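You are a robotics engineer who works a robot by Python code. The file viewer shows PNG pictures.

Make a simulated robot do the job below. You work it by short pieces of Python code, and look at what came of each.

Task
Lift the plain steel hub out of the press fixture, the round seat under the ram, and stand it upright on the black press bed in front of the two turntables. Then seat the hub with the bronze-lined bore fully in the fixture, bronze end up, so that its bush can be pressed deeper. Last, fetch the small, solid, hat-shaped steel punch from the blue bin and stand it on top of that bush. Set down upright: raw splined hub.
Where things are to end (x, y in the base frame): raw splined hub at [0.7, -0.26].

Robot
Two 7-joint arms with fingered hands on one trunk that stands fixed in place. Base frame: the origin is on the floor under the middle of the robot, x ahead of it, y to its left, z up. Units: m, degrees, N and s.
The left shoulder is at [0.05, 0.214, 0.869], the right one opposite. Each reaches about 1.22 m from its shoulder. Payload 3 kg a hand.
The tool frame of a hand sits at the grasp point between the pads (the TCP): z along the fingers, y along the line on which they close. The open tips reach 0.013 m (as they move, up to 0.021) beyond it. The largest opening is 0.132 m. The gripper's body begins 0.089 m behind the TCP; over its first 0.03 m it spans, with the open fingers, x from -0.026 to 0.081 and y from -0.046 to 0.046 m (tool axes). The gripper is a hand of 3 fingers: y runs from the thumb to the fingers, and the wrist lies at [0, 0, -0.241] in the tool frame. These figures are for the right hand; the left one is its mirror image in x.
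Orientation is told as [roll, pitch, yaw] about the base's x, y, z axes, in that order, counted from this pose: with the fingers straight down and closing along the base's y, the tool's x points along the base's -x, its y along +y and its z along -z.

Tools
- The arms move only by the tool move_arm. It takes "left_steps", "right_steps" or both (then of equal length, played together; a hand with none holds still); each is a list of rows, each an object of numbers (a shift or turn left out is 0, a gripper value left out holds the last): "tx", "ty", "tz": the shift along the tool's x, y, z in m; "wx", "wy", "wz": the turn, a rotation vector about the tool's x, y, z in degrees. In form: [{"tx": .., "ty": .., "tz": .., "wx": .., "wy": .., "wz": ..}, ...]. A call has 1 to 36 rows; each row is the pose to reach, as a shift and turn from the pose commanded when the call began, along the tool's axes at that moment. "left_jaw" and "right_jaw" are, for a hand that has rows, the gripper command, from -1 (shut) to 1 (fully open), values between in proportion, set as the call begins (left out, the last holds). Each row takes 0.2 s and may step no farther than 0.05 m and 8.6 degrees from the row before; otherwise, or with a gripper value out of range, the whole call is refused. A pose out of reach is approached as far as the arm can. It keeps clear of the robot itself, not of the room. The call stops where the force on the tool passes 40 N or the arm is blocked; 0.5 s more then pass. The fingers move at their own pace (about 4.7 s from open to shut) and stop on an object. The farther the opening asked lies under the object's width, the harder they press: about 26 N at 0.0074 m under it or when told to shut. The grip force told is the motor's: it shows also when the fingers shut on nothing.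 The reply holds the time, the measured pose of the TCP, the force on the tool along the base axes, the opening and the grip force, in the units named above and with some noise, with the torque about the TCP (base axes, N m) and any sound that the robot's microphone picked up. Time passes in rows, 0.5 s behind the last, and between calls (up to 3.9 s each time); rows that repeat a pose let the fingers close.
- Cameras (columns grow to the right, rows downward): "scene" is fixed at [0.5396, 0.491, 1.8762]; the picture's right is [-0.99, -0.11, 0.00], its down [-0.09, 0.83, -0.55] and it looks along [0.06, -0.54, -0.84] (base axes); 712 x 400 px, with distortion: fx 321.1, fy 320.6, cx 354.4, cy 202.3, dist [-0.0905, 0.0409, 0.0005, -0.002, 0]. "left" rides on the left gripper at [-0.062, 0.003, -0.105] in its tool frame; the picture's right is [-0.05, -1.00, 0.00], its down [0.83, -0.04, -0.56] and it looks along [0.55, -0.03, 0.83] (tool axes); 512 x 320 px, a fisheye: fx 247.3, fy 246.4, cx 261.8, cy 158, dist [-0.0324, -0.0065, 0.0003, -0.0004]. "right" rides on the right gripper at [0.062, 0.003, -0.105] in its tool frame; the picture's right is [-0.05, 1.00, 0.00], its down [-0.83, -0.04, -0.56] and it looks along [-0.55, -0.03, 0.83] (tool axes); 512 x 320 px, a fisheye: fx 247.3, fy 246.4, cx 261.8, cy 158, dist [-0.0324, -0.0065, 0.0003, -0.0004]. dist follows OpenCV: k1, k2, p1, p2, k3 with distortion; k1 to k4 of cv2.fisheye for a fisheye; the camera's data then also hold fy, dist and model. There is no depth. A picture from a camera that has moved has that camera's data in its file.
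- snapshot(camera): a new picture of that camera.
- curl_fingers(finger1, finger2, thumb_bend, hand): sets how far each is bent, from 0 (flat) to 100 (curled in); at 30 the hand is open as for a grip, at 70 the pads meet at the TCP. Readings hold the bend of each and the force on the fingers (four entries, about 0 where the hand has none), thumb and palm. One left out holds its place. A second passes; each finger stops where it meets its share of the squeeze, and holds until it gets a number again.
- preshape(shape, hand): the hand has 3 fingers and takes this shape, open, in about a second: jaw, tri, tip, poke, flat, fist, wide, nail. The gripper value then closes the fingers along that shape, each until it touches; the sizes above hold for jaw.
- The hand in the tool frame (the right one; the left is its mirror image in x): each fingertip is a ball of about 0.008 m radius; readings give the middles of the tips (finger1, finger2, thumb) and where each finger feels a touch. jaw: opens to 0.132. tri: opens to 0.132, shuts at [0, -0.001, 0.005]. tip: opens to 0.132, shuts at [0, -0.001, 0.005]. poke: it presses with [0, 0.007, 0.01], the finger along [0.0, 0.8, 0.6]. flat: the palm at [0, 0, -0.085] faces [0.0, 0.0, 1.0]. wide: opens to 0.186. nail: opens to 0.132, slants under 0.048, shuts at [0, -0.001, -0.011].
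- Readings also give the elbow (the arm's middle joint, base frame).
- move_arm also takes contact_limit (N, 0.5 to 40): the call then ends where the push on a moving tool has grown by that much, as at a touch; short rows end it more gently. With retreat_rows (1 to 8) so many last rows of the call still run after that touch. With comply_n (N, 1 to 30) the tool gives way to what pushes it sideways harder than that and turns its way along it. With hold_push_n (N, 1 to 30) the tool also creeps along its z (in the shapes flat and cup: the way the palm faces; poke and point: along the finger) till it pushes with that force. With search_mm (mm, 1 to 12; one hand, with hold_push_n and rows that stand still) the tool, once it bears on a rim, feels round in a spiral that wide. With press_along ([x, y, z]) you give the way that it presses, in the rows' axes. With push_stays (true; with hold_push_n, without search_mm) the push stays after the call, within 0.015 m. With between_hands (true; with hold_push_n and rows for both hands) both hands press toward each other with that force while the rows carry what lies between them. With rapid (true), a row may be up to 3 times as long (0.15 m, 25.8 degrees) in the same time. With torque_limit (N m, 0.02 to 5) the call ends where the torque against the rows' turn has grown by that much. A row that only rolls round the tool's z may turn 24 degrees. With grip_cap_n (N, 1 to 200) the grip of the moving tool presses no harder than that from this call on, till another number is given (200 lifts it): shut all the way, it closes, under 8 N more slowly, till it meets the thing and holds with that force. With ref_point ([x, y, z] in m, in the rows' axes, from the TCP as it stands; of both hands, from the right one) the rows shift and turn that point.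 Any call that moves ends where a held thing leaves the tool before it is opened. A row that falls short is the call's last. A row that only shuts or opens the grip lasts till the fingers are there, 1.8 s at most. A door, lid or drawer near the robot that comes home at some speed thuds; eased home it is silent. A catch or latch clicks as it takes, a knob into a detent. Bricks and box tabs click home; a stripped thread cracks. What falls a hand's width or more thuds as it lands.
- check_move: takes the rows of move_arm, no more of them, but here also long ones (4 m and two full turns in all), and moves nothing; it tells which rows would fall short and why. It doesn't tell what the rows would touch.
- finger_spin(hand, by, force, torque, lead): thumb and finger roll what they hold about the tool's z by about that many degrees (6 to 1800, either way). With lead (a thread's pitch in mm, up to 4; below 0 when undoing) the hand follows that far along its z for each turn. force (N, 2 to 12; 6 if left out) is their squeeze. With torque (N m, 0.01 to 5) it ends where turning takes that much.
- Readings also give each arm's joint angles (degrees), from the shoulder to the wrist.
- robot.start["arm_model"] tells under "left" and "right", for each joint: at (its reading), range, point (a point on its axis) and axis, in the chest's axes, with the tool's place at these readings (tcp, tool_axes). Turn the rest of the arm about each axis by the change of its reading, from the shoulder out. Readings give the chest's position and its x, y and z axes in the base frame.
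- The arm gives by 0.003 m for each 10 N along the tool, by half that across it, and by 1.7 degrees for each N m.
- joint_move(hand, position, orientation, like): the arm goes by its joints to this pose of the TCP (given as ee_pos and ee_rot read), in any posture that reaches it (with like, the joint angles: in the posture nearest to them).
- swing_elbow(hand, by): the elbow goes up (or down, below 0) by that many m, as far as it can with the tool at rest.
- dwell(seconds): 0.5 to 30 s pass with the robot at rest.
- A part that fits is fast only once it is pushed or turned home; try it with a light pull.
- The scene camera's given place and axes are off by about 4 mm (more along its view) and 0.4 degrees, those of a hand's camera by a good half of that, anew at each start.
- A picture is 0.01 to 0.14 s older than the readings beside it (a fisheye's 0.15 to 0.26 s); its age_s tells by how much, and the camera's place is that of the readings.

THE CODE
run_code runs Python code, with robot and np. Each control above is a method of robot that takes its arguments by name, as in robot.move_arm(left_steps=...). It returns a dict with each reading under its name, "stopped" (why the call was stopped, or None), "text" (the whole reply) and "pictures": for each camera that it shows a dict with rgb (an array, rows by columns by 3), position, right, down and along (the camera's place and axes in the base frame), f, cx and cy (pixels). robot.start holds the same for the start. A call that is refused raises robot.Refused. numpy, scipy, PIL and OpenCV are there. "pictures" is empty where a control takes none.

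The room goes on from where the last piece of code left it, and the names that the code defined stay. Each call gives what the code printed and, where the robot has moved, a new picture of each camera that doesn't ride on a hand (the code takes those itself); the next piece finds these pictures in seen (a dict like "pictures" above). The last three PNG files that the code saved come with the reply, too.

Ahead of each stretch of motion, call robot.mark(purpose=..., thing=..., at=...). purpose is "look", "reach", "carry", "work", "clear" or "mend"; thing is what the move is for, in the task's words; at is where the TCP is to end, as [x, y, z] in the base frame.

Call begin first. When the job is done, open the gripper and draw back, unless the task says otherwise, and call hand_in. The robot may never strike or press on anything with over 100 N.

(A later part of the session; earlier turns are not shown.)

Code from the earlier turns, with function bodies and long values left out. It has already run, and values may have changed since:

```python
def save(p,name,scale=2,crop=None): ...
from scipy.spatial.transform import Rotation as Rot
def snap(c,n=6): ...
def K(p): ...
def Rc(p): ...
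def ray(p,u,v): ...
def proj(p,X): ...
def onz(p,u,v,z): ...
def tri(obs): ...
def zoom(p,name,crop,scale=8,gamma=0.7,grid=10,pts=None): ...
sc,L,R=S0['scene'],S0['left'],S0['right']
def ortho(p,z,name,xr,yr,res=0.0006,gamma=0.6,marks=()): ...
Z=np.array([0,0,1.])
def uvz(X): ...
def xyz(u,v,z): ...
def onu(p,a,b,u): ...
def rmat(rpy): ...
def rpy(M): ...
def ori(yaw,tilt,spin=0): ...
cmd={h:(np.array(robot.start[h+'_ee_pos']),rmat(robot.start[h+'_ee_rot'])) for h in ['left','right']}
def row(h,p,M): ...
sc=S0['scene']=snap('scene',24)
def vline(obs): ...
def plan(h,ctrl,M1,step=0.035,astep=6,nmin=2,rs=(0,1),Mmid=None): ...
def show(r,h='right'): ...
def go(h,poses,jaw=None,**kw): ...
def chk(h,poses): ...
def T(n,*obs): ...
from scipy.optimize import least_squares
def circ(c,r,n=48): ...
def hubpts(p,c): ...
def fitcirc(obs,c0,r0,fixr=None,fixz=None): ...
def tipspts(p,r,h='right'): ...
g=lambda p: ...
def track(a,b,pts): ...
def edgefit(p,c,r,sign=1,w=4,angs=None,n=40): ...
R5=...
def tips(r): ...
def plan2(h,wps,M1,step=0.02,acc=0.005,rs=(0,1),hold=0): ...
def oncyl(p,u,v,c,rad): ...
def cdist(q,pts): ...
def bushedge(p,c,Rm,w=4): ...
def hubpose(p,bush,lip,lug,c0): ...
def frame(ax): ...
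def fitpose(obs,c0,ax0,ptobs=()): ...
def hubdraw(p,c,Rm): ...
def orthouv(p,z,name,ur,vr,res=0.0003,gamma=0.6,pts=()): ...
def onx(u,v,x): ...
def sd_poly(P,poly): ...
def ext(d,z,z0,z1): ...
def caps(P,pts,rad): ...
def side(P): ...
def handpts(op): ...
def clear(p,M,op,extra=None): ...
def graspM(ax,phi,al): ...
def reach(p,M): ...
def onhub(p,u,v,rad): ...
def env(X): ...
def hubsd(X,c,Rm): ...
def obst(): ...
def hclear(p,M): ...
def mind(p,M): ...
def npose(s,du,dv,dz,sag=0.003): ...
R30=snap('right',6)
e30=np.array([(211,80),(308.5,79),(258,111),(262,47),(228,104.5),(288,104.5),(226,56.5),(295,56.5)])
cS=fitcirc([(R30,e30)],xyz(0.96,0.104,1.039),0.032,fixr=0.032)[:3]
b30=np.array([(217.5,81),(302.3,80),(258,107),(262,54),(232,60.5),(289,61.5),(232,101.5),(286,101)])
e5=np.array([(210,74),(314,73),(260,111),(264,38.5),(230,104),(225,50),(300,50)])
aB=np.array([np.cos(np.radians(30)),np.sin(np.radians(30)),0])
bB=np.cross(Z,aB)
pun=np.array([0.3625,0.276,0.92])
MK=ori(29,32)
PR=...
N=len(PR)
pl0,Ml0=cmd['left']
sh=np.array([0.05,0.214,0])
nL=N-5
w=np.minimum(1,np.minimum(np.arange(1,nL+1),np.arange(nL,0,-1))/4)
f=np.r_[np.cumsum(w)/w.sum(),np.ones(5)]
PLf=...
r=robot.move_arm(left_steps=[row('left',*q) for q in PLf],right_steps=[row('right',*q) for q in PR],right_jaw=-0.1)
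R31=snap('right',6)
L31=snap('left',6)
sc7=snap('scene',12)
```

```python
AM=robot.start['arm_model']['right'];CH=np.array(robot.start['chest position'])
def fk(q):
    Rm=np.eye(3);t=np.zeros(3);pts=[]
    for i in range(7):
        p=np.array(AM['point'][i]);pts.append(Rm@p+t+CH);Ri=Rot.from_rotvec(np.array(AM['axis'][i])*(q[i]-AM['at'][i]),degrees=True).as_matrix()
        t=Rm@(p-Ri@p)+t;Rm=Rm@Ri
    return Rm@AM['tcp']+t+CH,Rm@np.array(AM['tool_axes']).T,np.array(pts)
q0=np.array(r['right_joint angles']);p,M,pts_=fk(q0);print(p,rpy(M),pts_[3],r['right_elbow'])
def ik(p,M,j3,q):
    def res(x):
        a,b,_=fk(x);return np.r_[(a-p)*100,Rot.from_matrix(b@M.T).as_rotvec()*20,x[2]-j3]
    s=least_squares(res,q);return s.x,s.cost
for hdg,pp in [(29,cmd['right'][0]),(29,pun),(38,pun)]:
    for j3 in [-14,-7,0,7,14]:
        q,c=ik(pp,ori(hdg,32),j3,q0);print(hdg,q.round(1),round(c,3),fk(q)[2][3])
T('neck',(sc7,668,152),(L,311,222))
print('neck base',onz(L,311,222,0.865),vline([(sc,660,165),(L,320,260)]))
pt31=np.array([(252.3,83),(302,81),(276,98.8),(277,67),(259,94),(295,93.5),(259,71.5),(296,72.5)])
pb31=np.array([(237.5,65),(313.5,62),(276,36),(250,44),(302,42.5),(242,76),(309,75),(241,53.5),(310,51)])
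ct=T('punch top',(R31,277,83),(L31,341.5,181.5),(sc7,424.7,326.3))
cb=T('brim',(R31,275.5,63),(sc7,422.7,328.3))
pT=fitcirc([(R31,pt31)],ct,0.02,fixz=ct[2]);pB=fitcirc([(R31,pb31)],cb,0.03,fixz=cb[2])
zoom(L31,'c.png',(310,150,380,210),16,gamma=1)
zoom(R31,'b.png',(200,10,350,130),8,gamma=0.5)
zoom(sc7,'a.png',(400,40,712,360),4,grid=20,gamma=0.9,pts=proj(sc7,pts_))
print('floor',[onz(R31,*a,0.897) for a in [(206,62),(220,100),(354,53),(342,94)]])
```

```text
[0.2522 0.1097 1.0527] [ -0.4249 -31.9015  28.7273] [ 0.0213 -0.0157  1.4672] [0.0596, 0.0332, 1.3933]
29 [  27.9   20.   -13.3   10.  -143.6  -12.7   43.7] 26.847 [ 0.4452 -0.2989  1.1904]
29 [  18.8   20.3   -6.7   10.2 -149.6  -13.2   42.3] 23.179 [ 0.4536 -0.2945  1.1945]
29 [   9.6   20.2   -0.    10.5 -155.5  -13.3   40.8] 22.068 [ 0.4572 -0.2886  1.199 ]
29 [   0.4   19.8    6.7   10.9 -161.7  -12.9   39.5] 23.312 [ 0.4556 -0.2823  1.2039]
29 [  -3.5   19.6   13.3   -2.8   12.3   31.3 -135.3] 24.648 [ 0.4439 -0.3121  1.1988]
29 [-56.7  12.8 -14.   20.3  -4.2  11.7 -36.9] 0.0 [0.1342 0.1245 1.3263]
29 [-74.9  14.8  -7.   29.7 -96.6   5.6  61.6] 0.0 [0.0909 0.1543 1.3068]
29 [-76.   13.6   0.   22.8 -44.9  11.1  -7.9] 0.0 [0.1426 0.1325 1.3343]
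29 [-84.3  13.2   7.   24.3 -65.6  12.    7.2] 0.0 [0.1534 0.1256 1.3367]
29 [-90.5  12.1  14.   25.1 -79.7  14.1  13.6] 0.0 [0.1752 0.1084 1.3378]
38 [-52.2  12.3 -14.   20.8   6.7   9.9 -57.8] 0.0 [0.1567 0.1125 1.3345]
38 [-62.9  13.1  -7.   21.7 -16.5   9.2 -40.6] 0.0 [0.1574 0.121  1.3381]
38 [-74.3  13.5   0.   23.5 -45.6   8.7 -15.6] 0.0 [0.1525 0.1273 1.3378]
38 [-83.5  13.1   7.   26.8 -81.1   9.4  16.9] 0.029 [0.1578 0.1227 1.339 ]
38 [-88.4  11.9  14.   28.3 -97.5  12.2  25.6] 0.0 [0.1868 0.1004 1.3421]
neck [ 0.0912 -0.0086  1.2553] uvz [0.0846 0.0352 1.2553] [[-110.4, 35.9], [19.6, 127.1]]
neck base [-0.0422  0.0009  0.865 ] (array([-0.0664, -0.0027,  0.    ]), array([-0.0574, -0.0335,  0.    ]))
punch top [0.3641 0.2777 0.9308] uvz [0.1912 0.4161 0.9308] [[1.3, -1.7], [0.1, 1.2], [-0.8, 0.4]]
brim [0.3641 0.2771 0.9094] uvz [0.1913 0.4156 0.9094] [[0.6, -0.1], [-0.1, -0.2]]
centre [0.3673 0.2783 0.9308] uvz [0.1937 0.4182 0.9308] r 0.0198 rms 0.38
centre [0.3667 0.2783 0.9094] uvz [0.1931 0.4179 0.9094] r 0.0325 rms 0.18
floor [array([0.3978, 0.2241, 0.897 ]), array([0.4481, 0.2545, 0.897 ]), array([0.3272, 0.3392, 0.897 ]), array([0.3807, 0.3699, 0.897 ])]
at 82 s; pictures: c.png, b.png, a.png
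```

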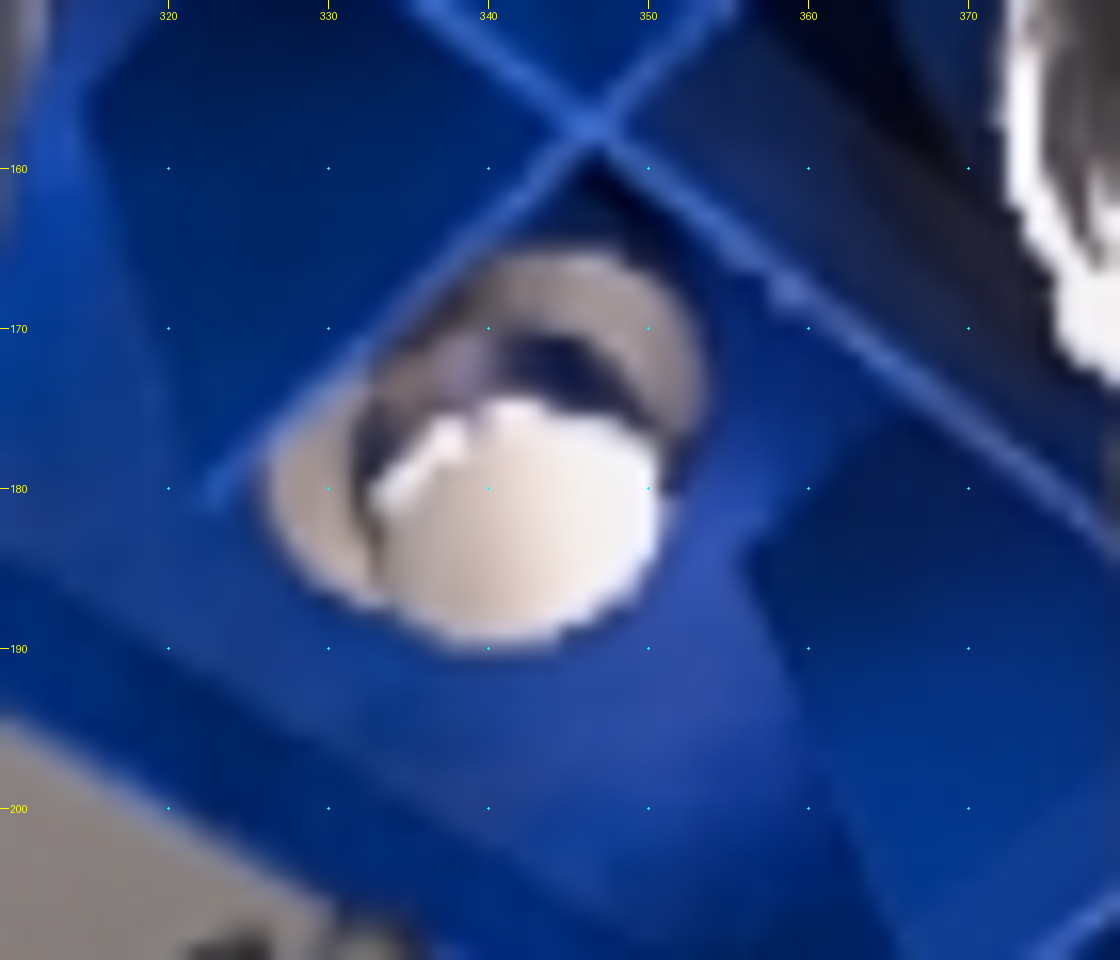

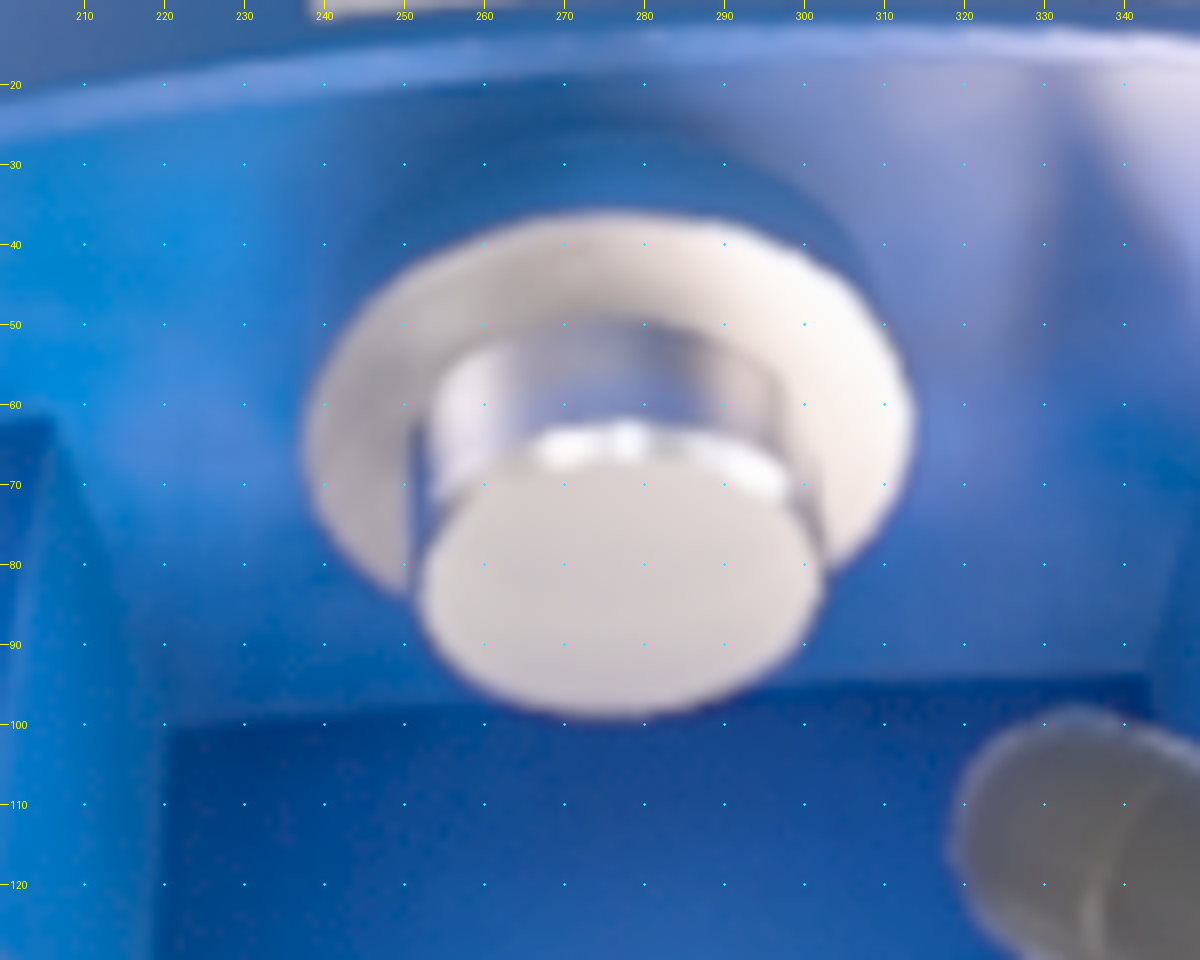

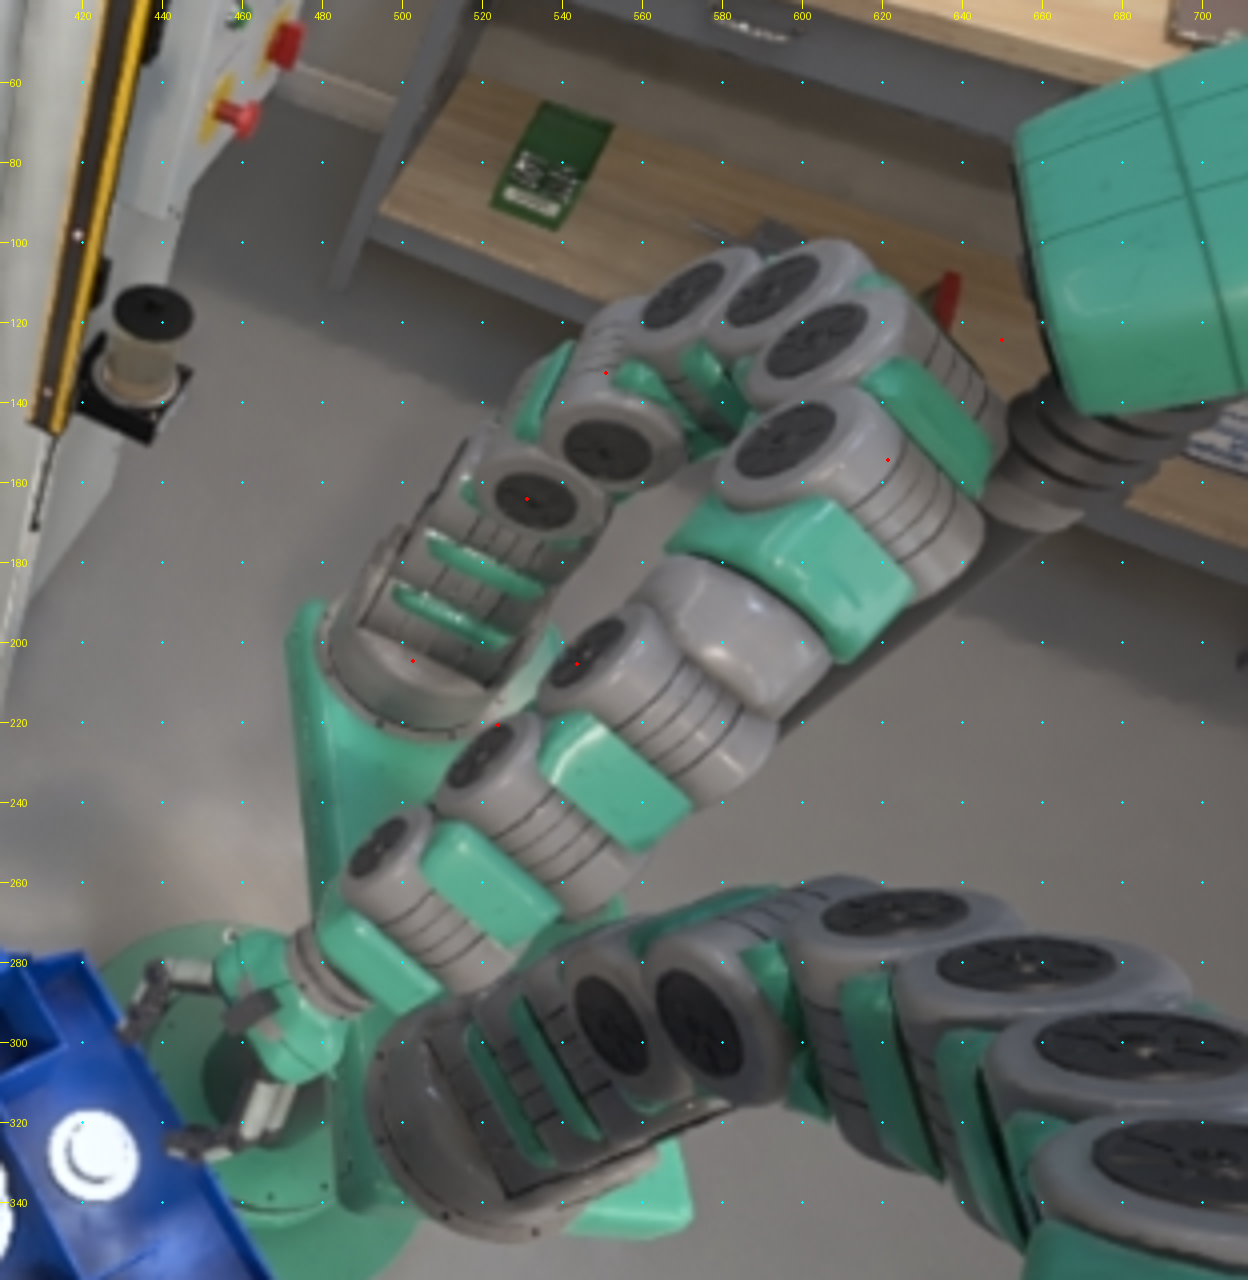

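```python
robot.mark(purpose='mend',thing='hat-shaped steel punch',at=list(r['right_ee_pos']))
r=robot.swing_elbow(hand='right',by=0.04);show(r)
cmd['right']=(np.array(r['right_ee_pos']),rmat(r['right_ee_rot']));cmd['left']=(np.array(r['left_ee_pos']),rmat(r['left_ee_rot']))
R32=snap('right',6)
pp=np.float32([[277,66],[276,98],[238,65],[313,62],[206,62],[354,54]]);print(track(R31,R32,pp)-pp)
print(R31['position'],R32['position'])
for n,v,rad in [('top',67,0.0198),('chamfer',62.5,0.0213),('crown base',49,0.0213),('brim edge',36,0.0325),('brim bottom',26,0.0325)]: print(n,oncyl(R31,276.5,v,pT[:3],rad)[2])
zoom(R32,'b.png',(200,10,350,130),8,gamma=0.7)
zoom(snap('scene',4),'a.png',(400,40,712,360),3,grid=20,gamma=0.9)
```

```text
t 83.5 stopped: None
{'ee_pos': [0.3372, 0.2496, 1.0065], 'ee_rot': [-0.3, -31.9, 28.9], 'force': [0.4, -0.1, 0.4], 'wrist_torque': [0.01, -0.02, 0.02], 'opening': 0.0592, 'grasp_force': 0.1, 'shape': 'jaw', 'bend': [52.0, 52.0, 52.0], 'finger forces': [0.1, 0.0, 0.0, 0.0, 0.0, 0.1], 'fingertips': [[0.0125, 0.0375, 0.0052], [-0.0127, 0.0378, 0.0048], [0.0004, -0.0393, 0.0048]], 'joint angles': [-66.9, 2.5, -6.1, 29.8, -18.1, 10.1, -33.8], 'elbow': [0.097, 0.0139, 1.4076], 'hand out of reach, approached as far as the arm can': 'row 1'}
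  > right hand out of reach, approached as far as the arm can: row 1
  > the right forearm leant on something, up to 18 N
  > stops so far: 1
[[1.3611 0.8766]
 [0.8263 0.6638]
 [1.0002 0.3548]
 [1.1328 0.5597]
 [0.7905 0.3971]
 [1.1826 0.7963]]
[0.2402 0.199  1.0637] [0.2403 0.199  1.0633]
top 0.0004026385721577208
chamfer -0.003009659145347593
crown base -0.019176035873278124
brim edge -0.022171309885052726
brim bottom -0.03649838338421163
at 84 s; pictures: scene, b.png, a.png
```

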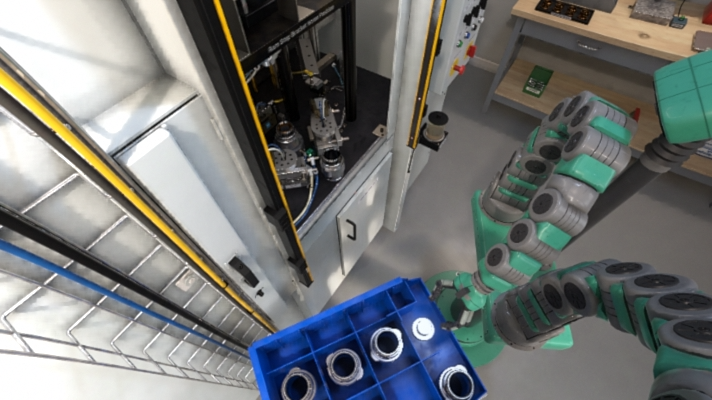

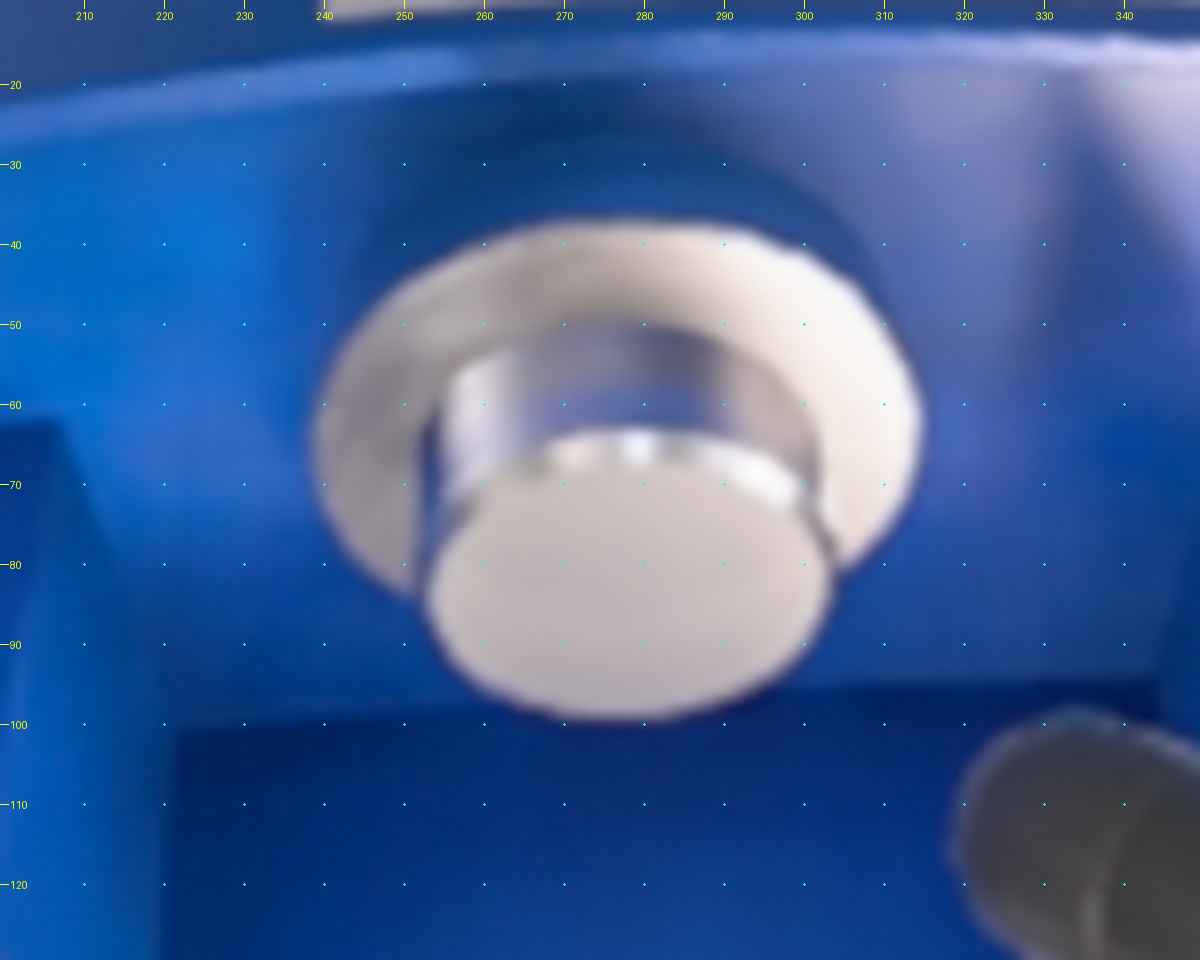

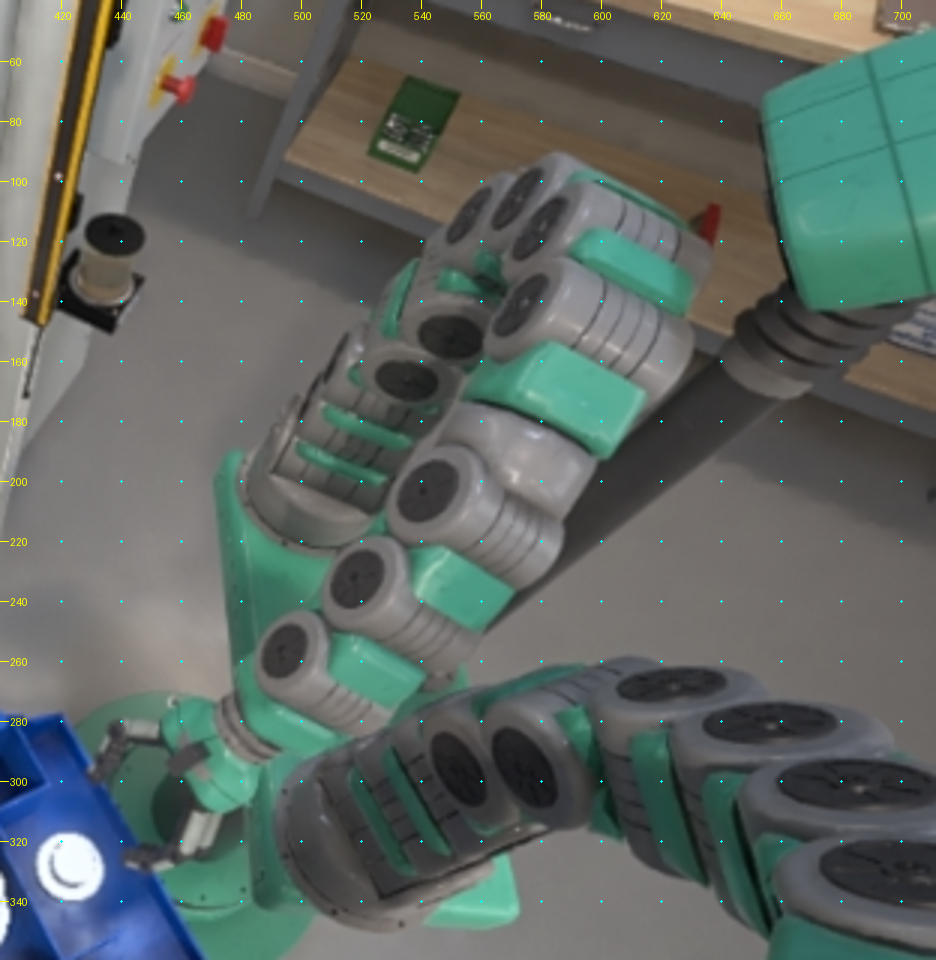

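```python
for tilt in [20,22,24]:
    for yaw in [-8,-15]:
        M=ori(yaw,tilt)
        ps=[(np.array([0.47,-0.07,1.15]),ori(0,tilt)),(xyz(0.70,0.09,1.13),M),(xyz(0.86,0.11,1.11),M),(xyz(0.957,0.104,1.068),M),(xyz(0.957,0.104,1.085),M)]
        print(tilt,yaw,[clear(p,m,0.06)[:2] for p,m in ps[2:]],robot.check_move(right_steps=[row('right',*q) for q in ps])['text'].split('\n')[0][:170])
```

```text
20 -8 [(0.0264, 'beam'), (0.0052, 'ram'), (-0.008, 'ram')] right hand would fall short: row 4, 5 (row 4: the arm can't take that pose from this posture; short by 0.025 m and 0.0 degrees; no clear posture reaches the last pose fro
20 -15 [(0.0271, 'beam'), (0.0053, 'ram'), (-0.008, 'ram')] right hand would fall short: row 4, 5 (row 4: the arm can't take that pose from this posture; short by 0.028 m and 0.0 degrees; no clear posture reaches the last pose fro
22 -8 [(0.0313, 'beam'), (0.0129, 'ram'), (-0.0009, 'ram')] right hand would fall short: row 4, 5 (row 4: the arm can't take that pose from this posture; short by 0.009 m and 0.0 degrees; no clear posture reaches the last pose fro
22 -15 [(0.0322, 'beam'), (0.0129, 'ram'), (-0.0008, 'ram')] right hand would fall short: row 4, 5 (row 4: the arm can't take that pose from this posture; short by 0.01 m and 0.0 degrees; no clear posture reaches the last pose from
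24 -8 [(0.0368, 'beam'), (0.02, 'ram'), (0.0068, 'ram')] right hand would fall short: row 5 (row 5: the arm can't take that pose from this posture; short by 0.006 m and 0.0 degrees; no clear posture reaches the last pose from h
24 -15 [(0.0381, 'beam'), (0.02, 'ram'), (0.0068, 'ram')] right hand would fall short: row 5 (row 5: the arm can't take that pose from this posture; short by 0.007 m and 0.0 degrees; no clear posture reaches the last pose from h
at 84 s; pictures: scene
```

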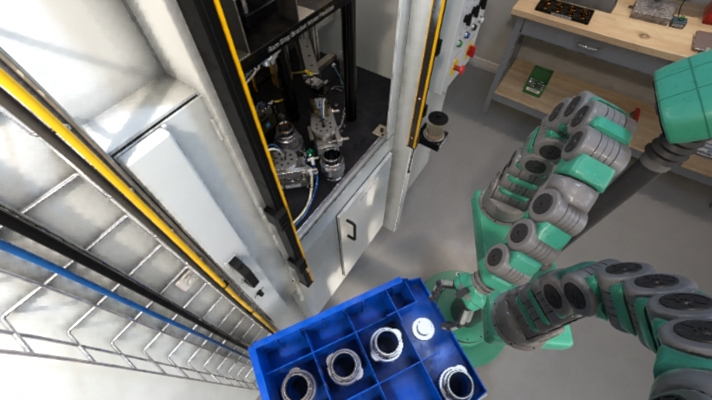

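```python
MK=ori(30,24)
pc=np.array([0.366,0.2783,0.9315])+0.0015*bB
GK=pc+[0,0,-0.0075]-0.0048*MK[:,2]
robot.mark(purpose='reach',thing='hat-shaped steel punch',at=GK.tolist())
P=plan2('right',[GK+[0,0,0.04]-0.006*aB,GK+[0,0,0.016]],MK,step=0.016,acc=0.005,rs=(0,0.75),hold=2)
r=go('right',P,jaw=-0.14);tips(r)
R33=snap('right',6)
zoom(R33,'b.png',(160,30,380,190),7,gamma=0.7,pts=proj(R33,circ(pT[:3],pT[3])))
print(P[-1][0])
```

```text
t 85.6 stopped: None
{'ee_pos': [0.3629, 0.2784, 0.9457], 'ee_rot': [-0.1, -23.9, 29.8], 'force': [0.2, 0.2, -0.4], 'mean force': [0.38, -0.23, -0.28], 'wrist_torque': [-0.02, 0.01, -0.03], 'opening': 0.0566, 'grasp_force': 0.1, 'shape': 'jaw', 'bend': [53.0, 53.0, 53.0], 'finger forces': [0.0, 0.1, 0.1, 0.1, 0.0, 0.1], 'fingertips': [[0.0122, 0.0361, 0.0051], [-0.0107, 0.0367, 0.0051], [-0.0005, -0.0369, 0.0039]], 'joint angles': [-63.9, 6.4, -1.5, 27.5, -20.4, 11.0, -39.0], 'elbow': [0.1691, 0.0601, 1.373], "joints allow a turn about the tool's z of": [150.0, -160.0]}
  > right joints allow a turn about the tool's z of: [150.0, -160.0]
  > stops so far: 1
   tip [0.1544 0.4277 0.936 ] touch dir None
   tip [0.165  0.4458 0.9453] touch dir None
   tip [0.222  0.3982 0.9424] touch dir None
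[0.3636 0.2786 0.9444]
at 86 s; pictures: scene, b.png
```

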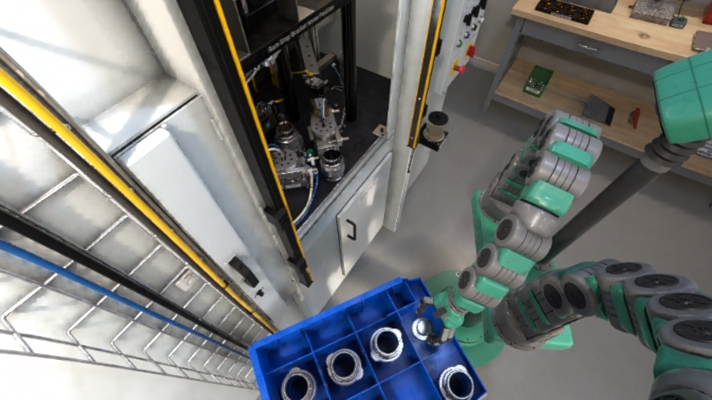

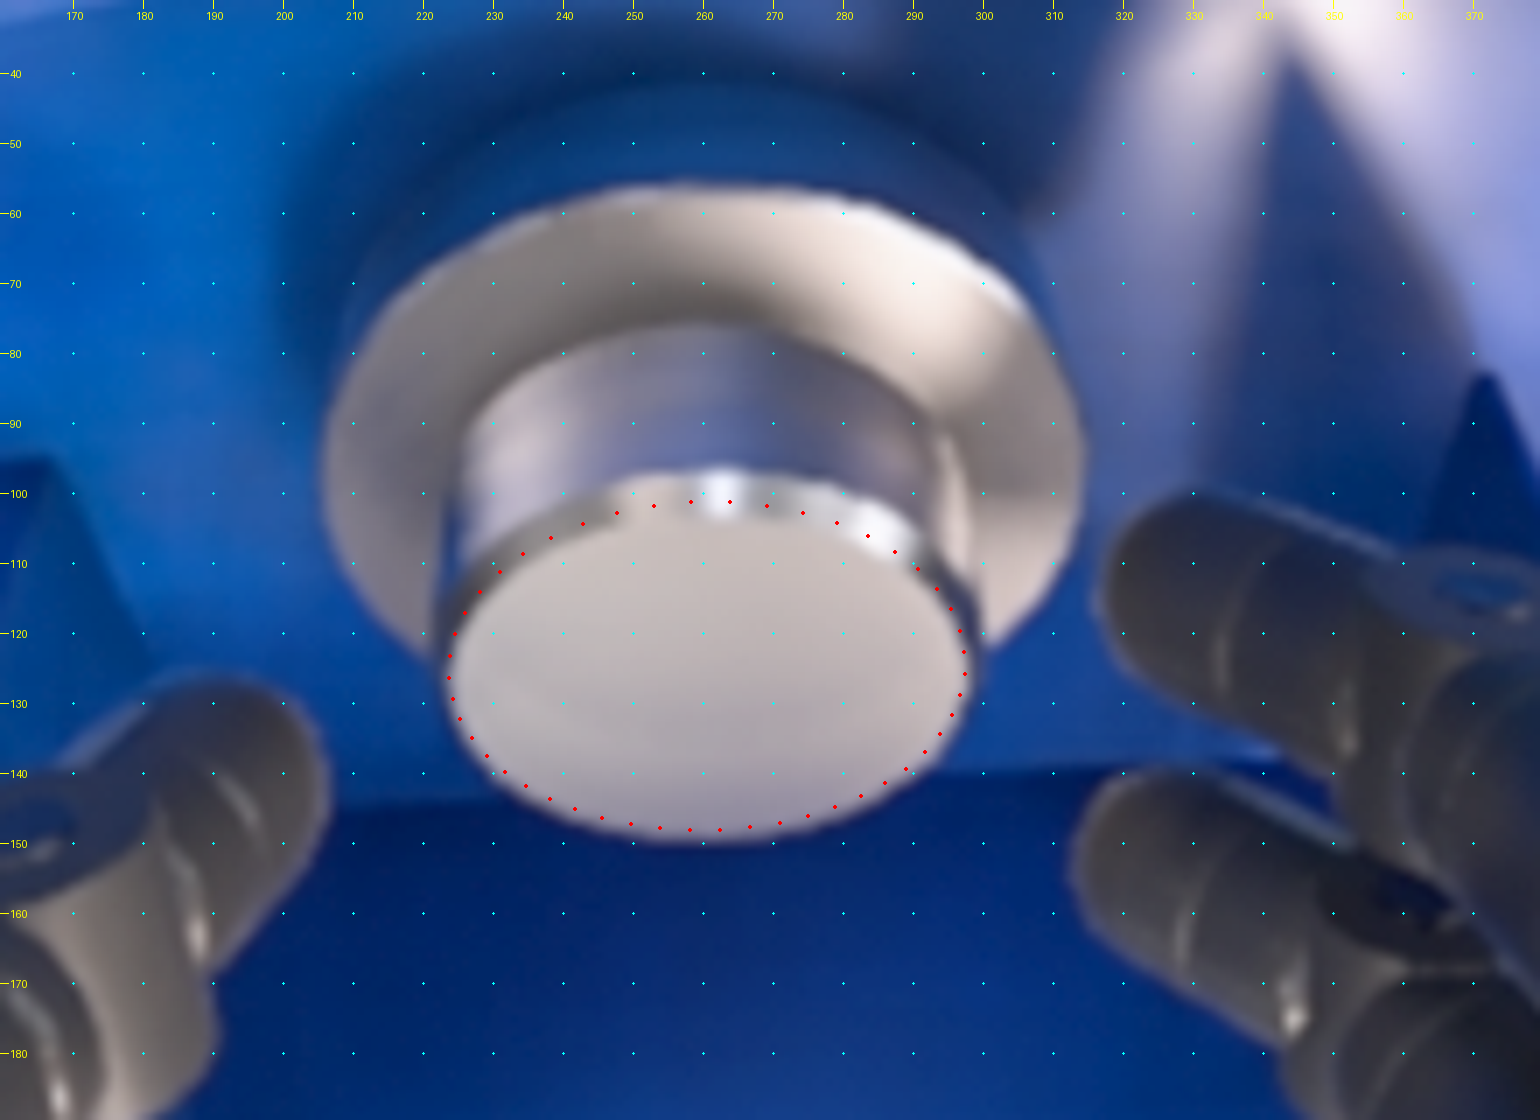

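```python
pt33=np.array([(223.3,126),(298,125),(260,150),(262,103.3),(234,143),(287,142.5),(234,110.5),(288,110)])
pb33=np.array([(205.5,97),(314.5,95),(260,55.5),(222,67),(298,66.5),(211,114),(309,113),(210,80),(310,78)])
pT=fitcirc([(R32,pt31+[1.1,0.6]),(R33,pt33)],pT[:3],0.02);pB=fitcirc([(R32,pb31+[1.1,0.5]),(R33,pb33)],pB[:3],0.03)
for n,v,rad in [('chamfer',96.3,pT[3]+0.0015),('crown base',76,pT[3]+0.0015),('brim edge',55.5,pB[3]),('brim bottom',41,pB[3])]: print(n,oncyl(R33,261,v,pT[:3],rad)[2])
err=np.array(r['right_ee_pos'])-cmd['right'][0];print(err)
```

```text
centre [0.3609 0.2751 0.9378] uvz [0.1895 0.4124 0.9378] r 0.0186 rms 0.42
centre [0.3637 0.2769 0.914 ] uvz [0.1911 0.4152 0.914 ] r 0.0314 rms 0.66
chamfer -0.002573416087533406
crown base -0.017204058368458272
brim edge -0.01865884992244153
brim bottom -0.03239826605102443
[-0.0007 -0.0002  0.0013]
at 86 s; pictures: none, as the robot has not moved
```

```python
pB=fitcirc([(R33,pb33)],pB[:3],0.032,fixr=0.032);pT=fitcirc([(R33,pt33)],pT[:3],0.02,fixr=0.0197)
GK=np.r_[(pB[:2]+pT[:2])/2,0]+0.0015*bB-0.002*aB-err*[1,1,0];print(GK)
r=go('right',[(np.r_[GK[:2],z],MK) for z in [0.940,0.936,0.932,0.929,0.927,0.926,0.926]],jaw=-0.23,contact_limit=2.5);tips(r)
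R34=snap('right',6)
zoom(R34,'b.png',(160,40,380,200),7,gamma=0.7,pts=proj(R34,circ(pT[:3],pT[3])))
```

```text
centre [0.3657 0.2776 0.912 ] uvz [0.1926 0.4168 0.912 ] r 0.0320 rms 0.25
centre [0.3664 0.2779 0.9329] uvz [0.1931 0.4174 0.9329] r 0.0197 rms 0.19
[0.3643 0.2783 0.    ]
t 87.3 stopped: stopped in row 6 (right hand): the force on the tool changed by as much as was asked; the commanded pose now lies on the row's line, as far along as the tool got
{'ee_pos': [0.3636, 0.2778, 0.9303], 'ee_rot': [0.0, -23.9, 29.8], 'force': [-0.3, 1.1, 1.1], 'wrist_torque': [0.04, 0.0, -0.02], 'opening': 0.051, 'grasp_force': 0.0, 'shape': 'jaw', 'bend': [54.0, 55.0, 55.0], 'finger forces': [0.8, 0.1, 0.0, 0.1, 0.1, 0.0], 'fingertips': [[0.0121, 0.0341, 0.006], [-0.0116, 0.0326, 0.005], [0.0, -0.0336, 0.0037]], 'touch': [[0.0133, 0.0314, 0.0115], None, None], 'joint angles': [-63.6, 6.7, -2.0, 27.8, -20.2, 10.1, -38.4], 'elbow': [0.1729, 0.0694, 1.3653], "joints allow a turn about the tool's z of": [150.0, -160.0]}
  > right joints allow a turn about the tool's z of: [150.0, -160.0]
  > stops so far: 1
  > stopped in row 6 (right hand): the force on the tool changed by as much as was asked; the commanded pose now lies on the row's line, as far along as the tool got
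   tip [0.1572 0.4268 0.9199] touch dir [ 0.0029 -0.0005 -0.0055]
   tip [0.1698 0.444  0.9304] touch dir None
   tip [0.2199 0.3993 0.9269] touch dir None
at 87 s; pictures: scene, b.png
```

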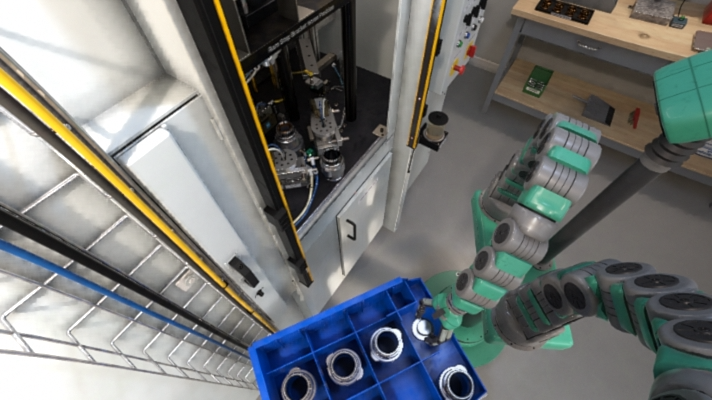

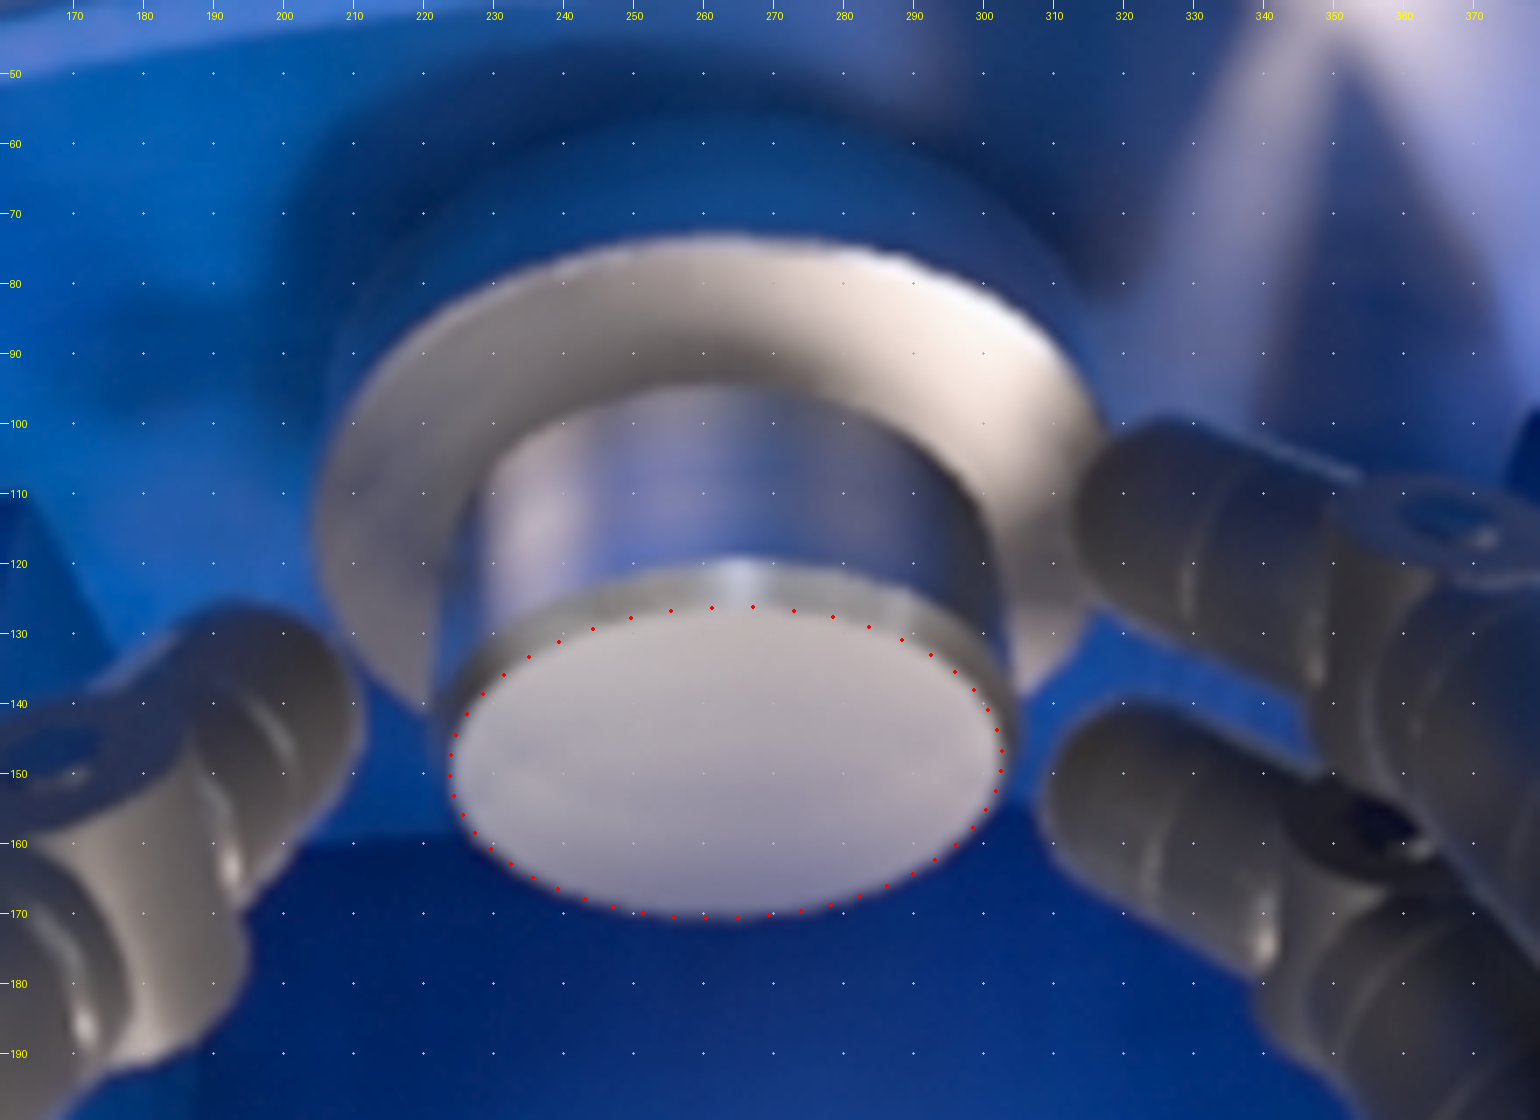

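```python
cmd['right']=(np.r_[GK[:2],0.9298],MK)
GK=np.r_[GK[:2],0.9293]+0.001*bB
r=go('right',[(GK,MK)]*6,jaw=-1,grip_cap_n=18);tips(r)
R35=snap('right',6)
zoom(R35,'b.png',(160,40,380,200),7,gamma=0.7,pts=proj(R35,circ(pT[:3],pT[3])))
```

```text
t 89.0 stopped: None
{'ee_pos': [0.3632, 0.2794, 0.9304], 'ee_rot': [0.3, -24.0, 29.7], 'force': [0.0, 1.4, 1.2], 'mean force': [-1.23, 1.53, 2.82], 'wrist_torque': [0.18, 0.14, 0.01], 'opening': 0.0392, 'grasp_force': 18.2, 'shape': 'jaw', 'bend': [56.0, 60.0, 58.0], 'finger forces': [11.7, 8.0, 0.0, 0.0, 16.1, 0.0], 'fingertips': [[0.012, 0.0306, 0.0047], [-0.0118, 0.0247, 0.005], [0.0002, -0.0266, 0.0038]], 'touch': [[0.0106, 0.0317, 0.013], [-0.0084, 0.0189, 0.0038], [0.0002, -0.0212, 0.004]], 'joint angles': [-63.6, 6.7, -1.8, 27.8, -20.2, 10.1, -38.4], 'elbow': [0.1748, 0.0691, 1.3725], "joints allow a turn about the tool's z of": [150.0, -160.0]}
  > right joints allow a turn about the tool's z of: [150.0, -160.0]
  > stops so far: 1
   tip [0.1588 0.4259 0.9214] touch dir [ 0.0015  0.0045 -0.007 ]
   tip [0.1754 0.4412 0.9307] touch dir [ 0.003  -0.0061 -0.0003]
   tip [0.2127 0.4042 0.9267] touch dir [-0.0045  0.0029 -0.0002]
at 89 s; pictures: scene, b.png
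```

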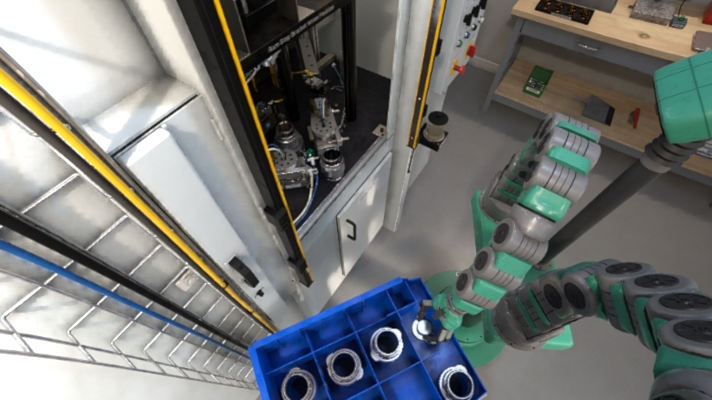

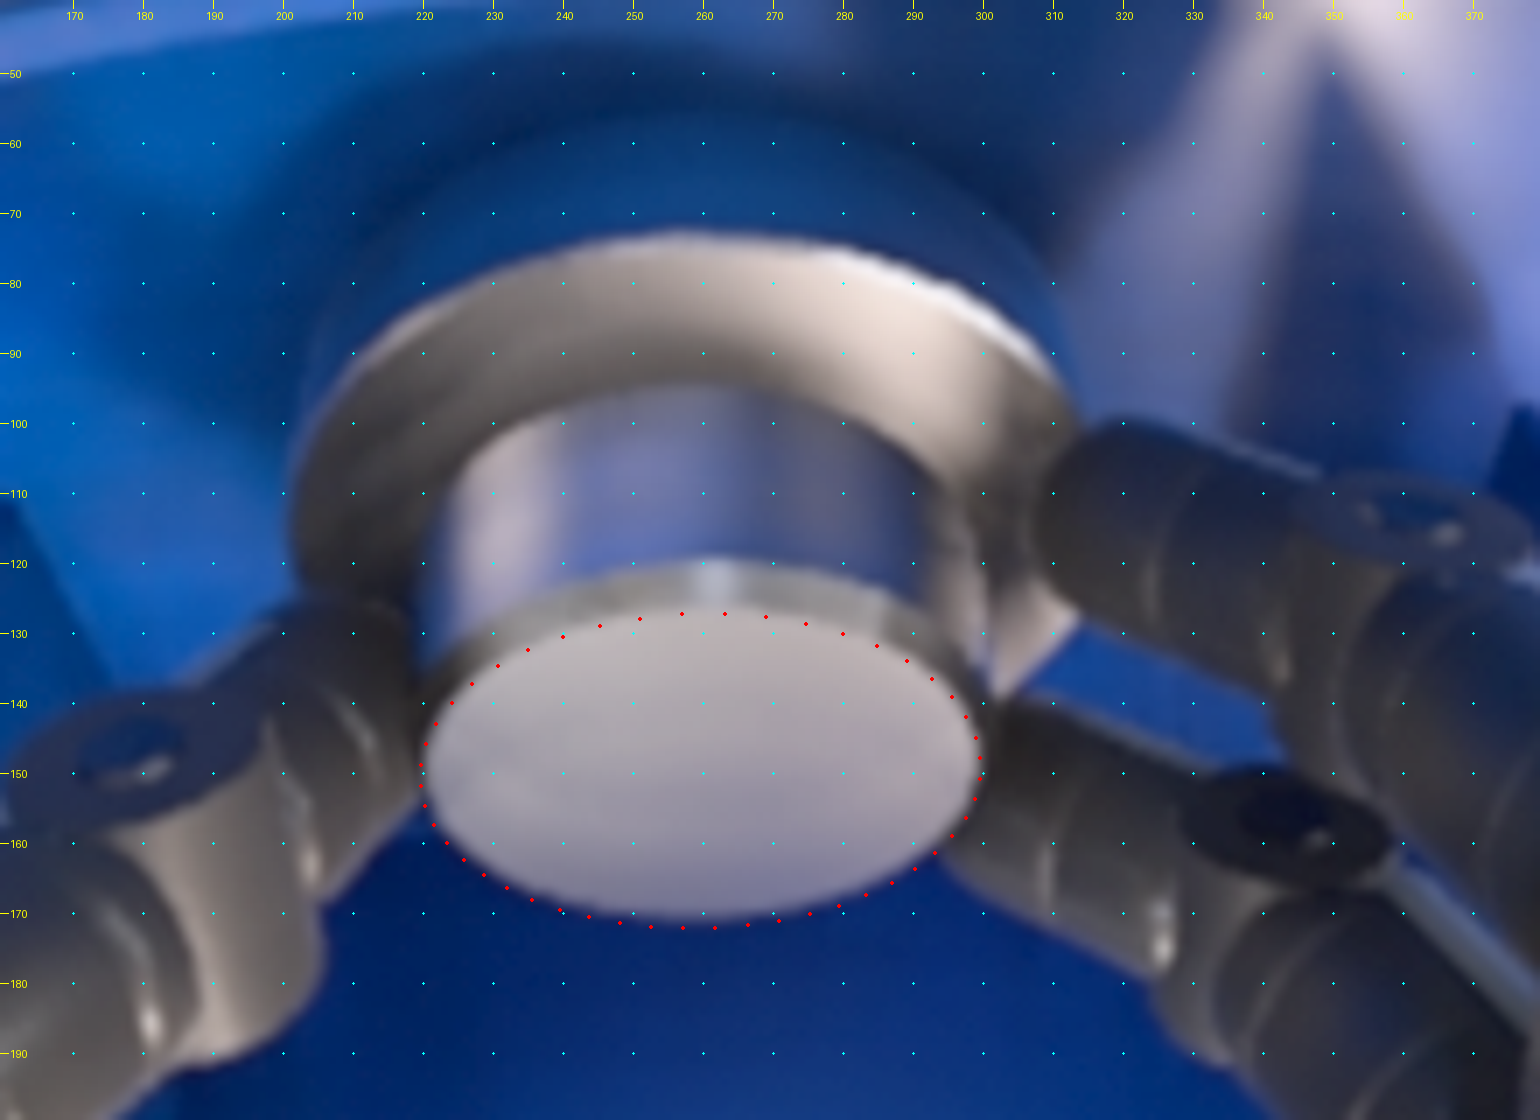

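```python
robot.mark(purpose='carry',thing='hat-shaped steel punch',at=[0.894,-0.358,1.069])
r=go('right',[(GK+[0,0,d],MK) for d in [0.001,0.002,0.003,0.005,0.008,0.011,0.013,0.013,0.013]]);tips(r)
R36=snap('right',6)
zoom(R36,'b.png',(160,40,380,200),7,gamma=0.7,pts=proj(R35,circ(pT[:3],pT[3])))
L36=snap('left',6);zoom(L36,'c.png',(305,150,385,220),13,gamma=0.8)
```

```text
t 91.0 stopped: None
{'ee_pos': [0.3634, 0.2785, 0.9411], 'ee_rot': [-0.1, -23.9, 29.8], 'force': [-0.4, -0.6, -5.7], 'mean force': [0.02, -0.13, -6.23], 'wrist_torque': [-0.01, 0.0, 0.0], 'opening': 0.0353, 'grasp_force': 17.8, 'shape': 'jaw', 'bend': [60.0, 60.0, 59.0], 'finger forces': [5.9, 9.3, 0.0, 0.0, 15.3, 0.0], 'fingertips': [[0.0124, 0.0247, 0.0049], [-0.0126, 0.025, 0.0043], [0.0007, -0.026, 0.0041]], 'touch': [[0.0091, 0.0198, 0.0049], [-0.0092, 0.0204, 0.0041], [0.0007, -0.0197, 0.0039]], 'joint angles': [-63.9, 6.4, -1.6, 27.5, -20.3, 10.9, -38.9], 'elbow': [0.1692, 0.0647, 1.3725], "joints allow a turn about the tool's z of": [150.0, -160.0]}
  > right joints allow a turn about the tool's z of: [150.0, -160.0]
  > stops so far: 1
   tip [0.1642 0.4218 0.9316] touch dir [ 0.0058 -0.0001  0.0013]
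   tip [0.176  0.4411 0.9422] touch dir [ 0.0022 -0.0052 -0.0012]
   tip [0.2127 0.4035 0.9371] touch dir [-0.0054  0.0033  0.0002]
at 91 s; pictures: scene, b.png, c.png
```

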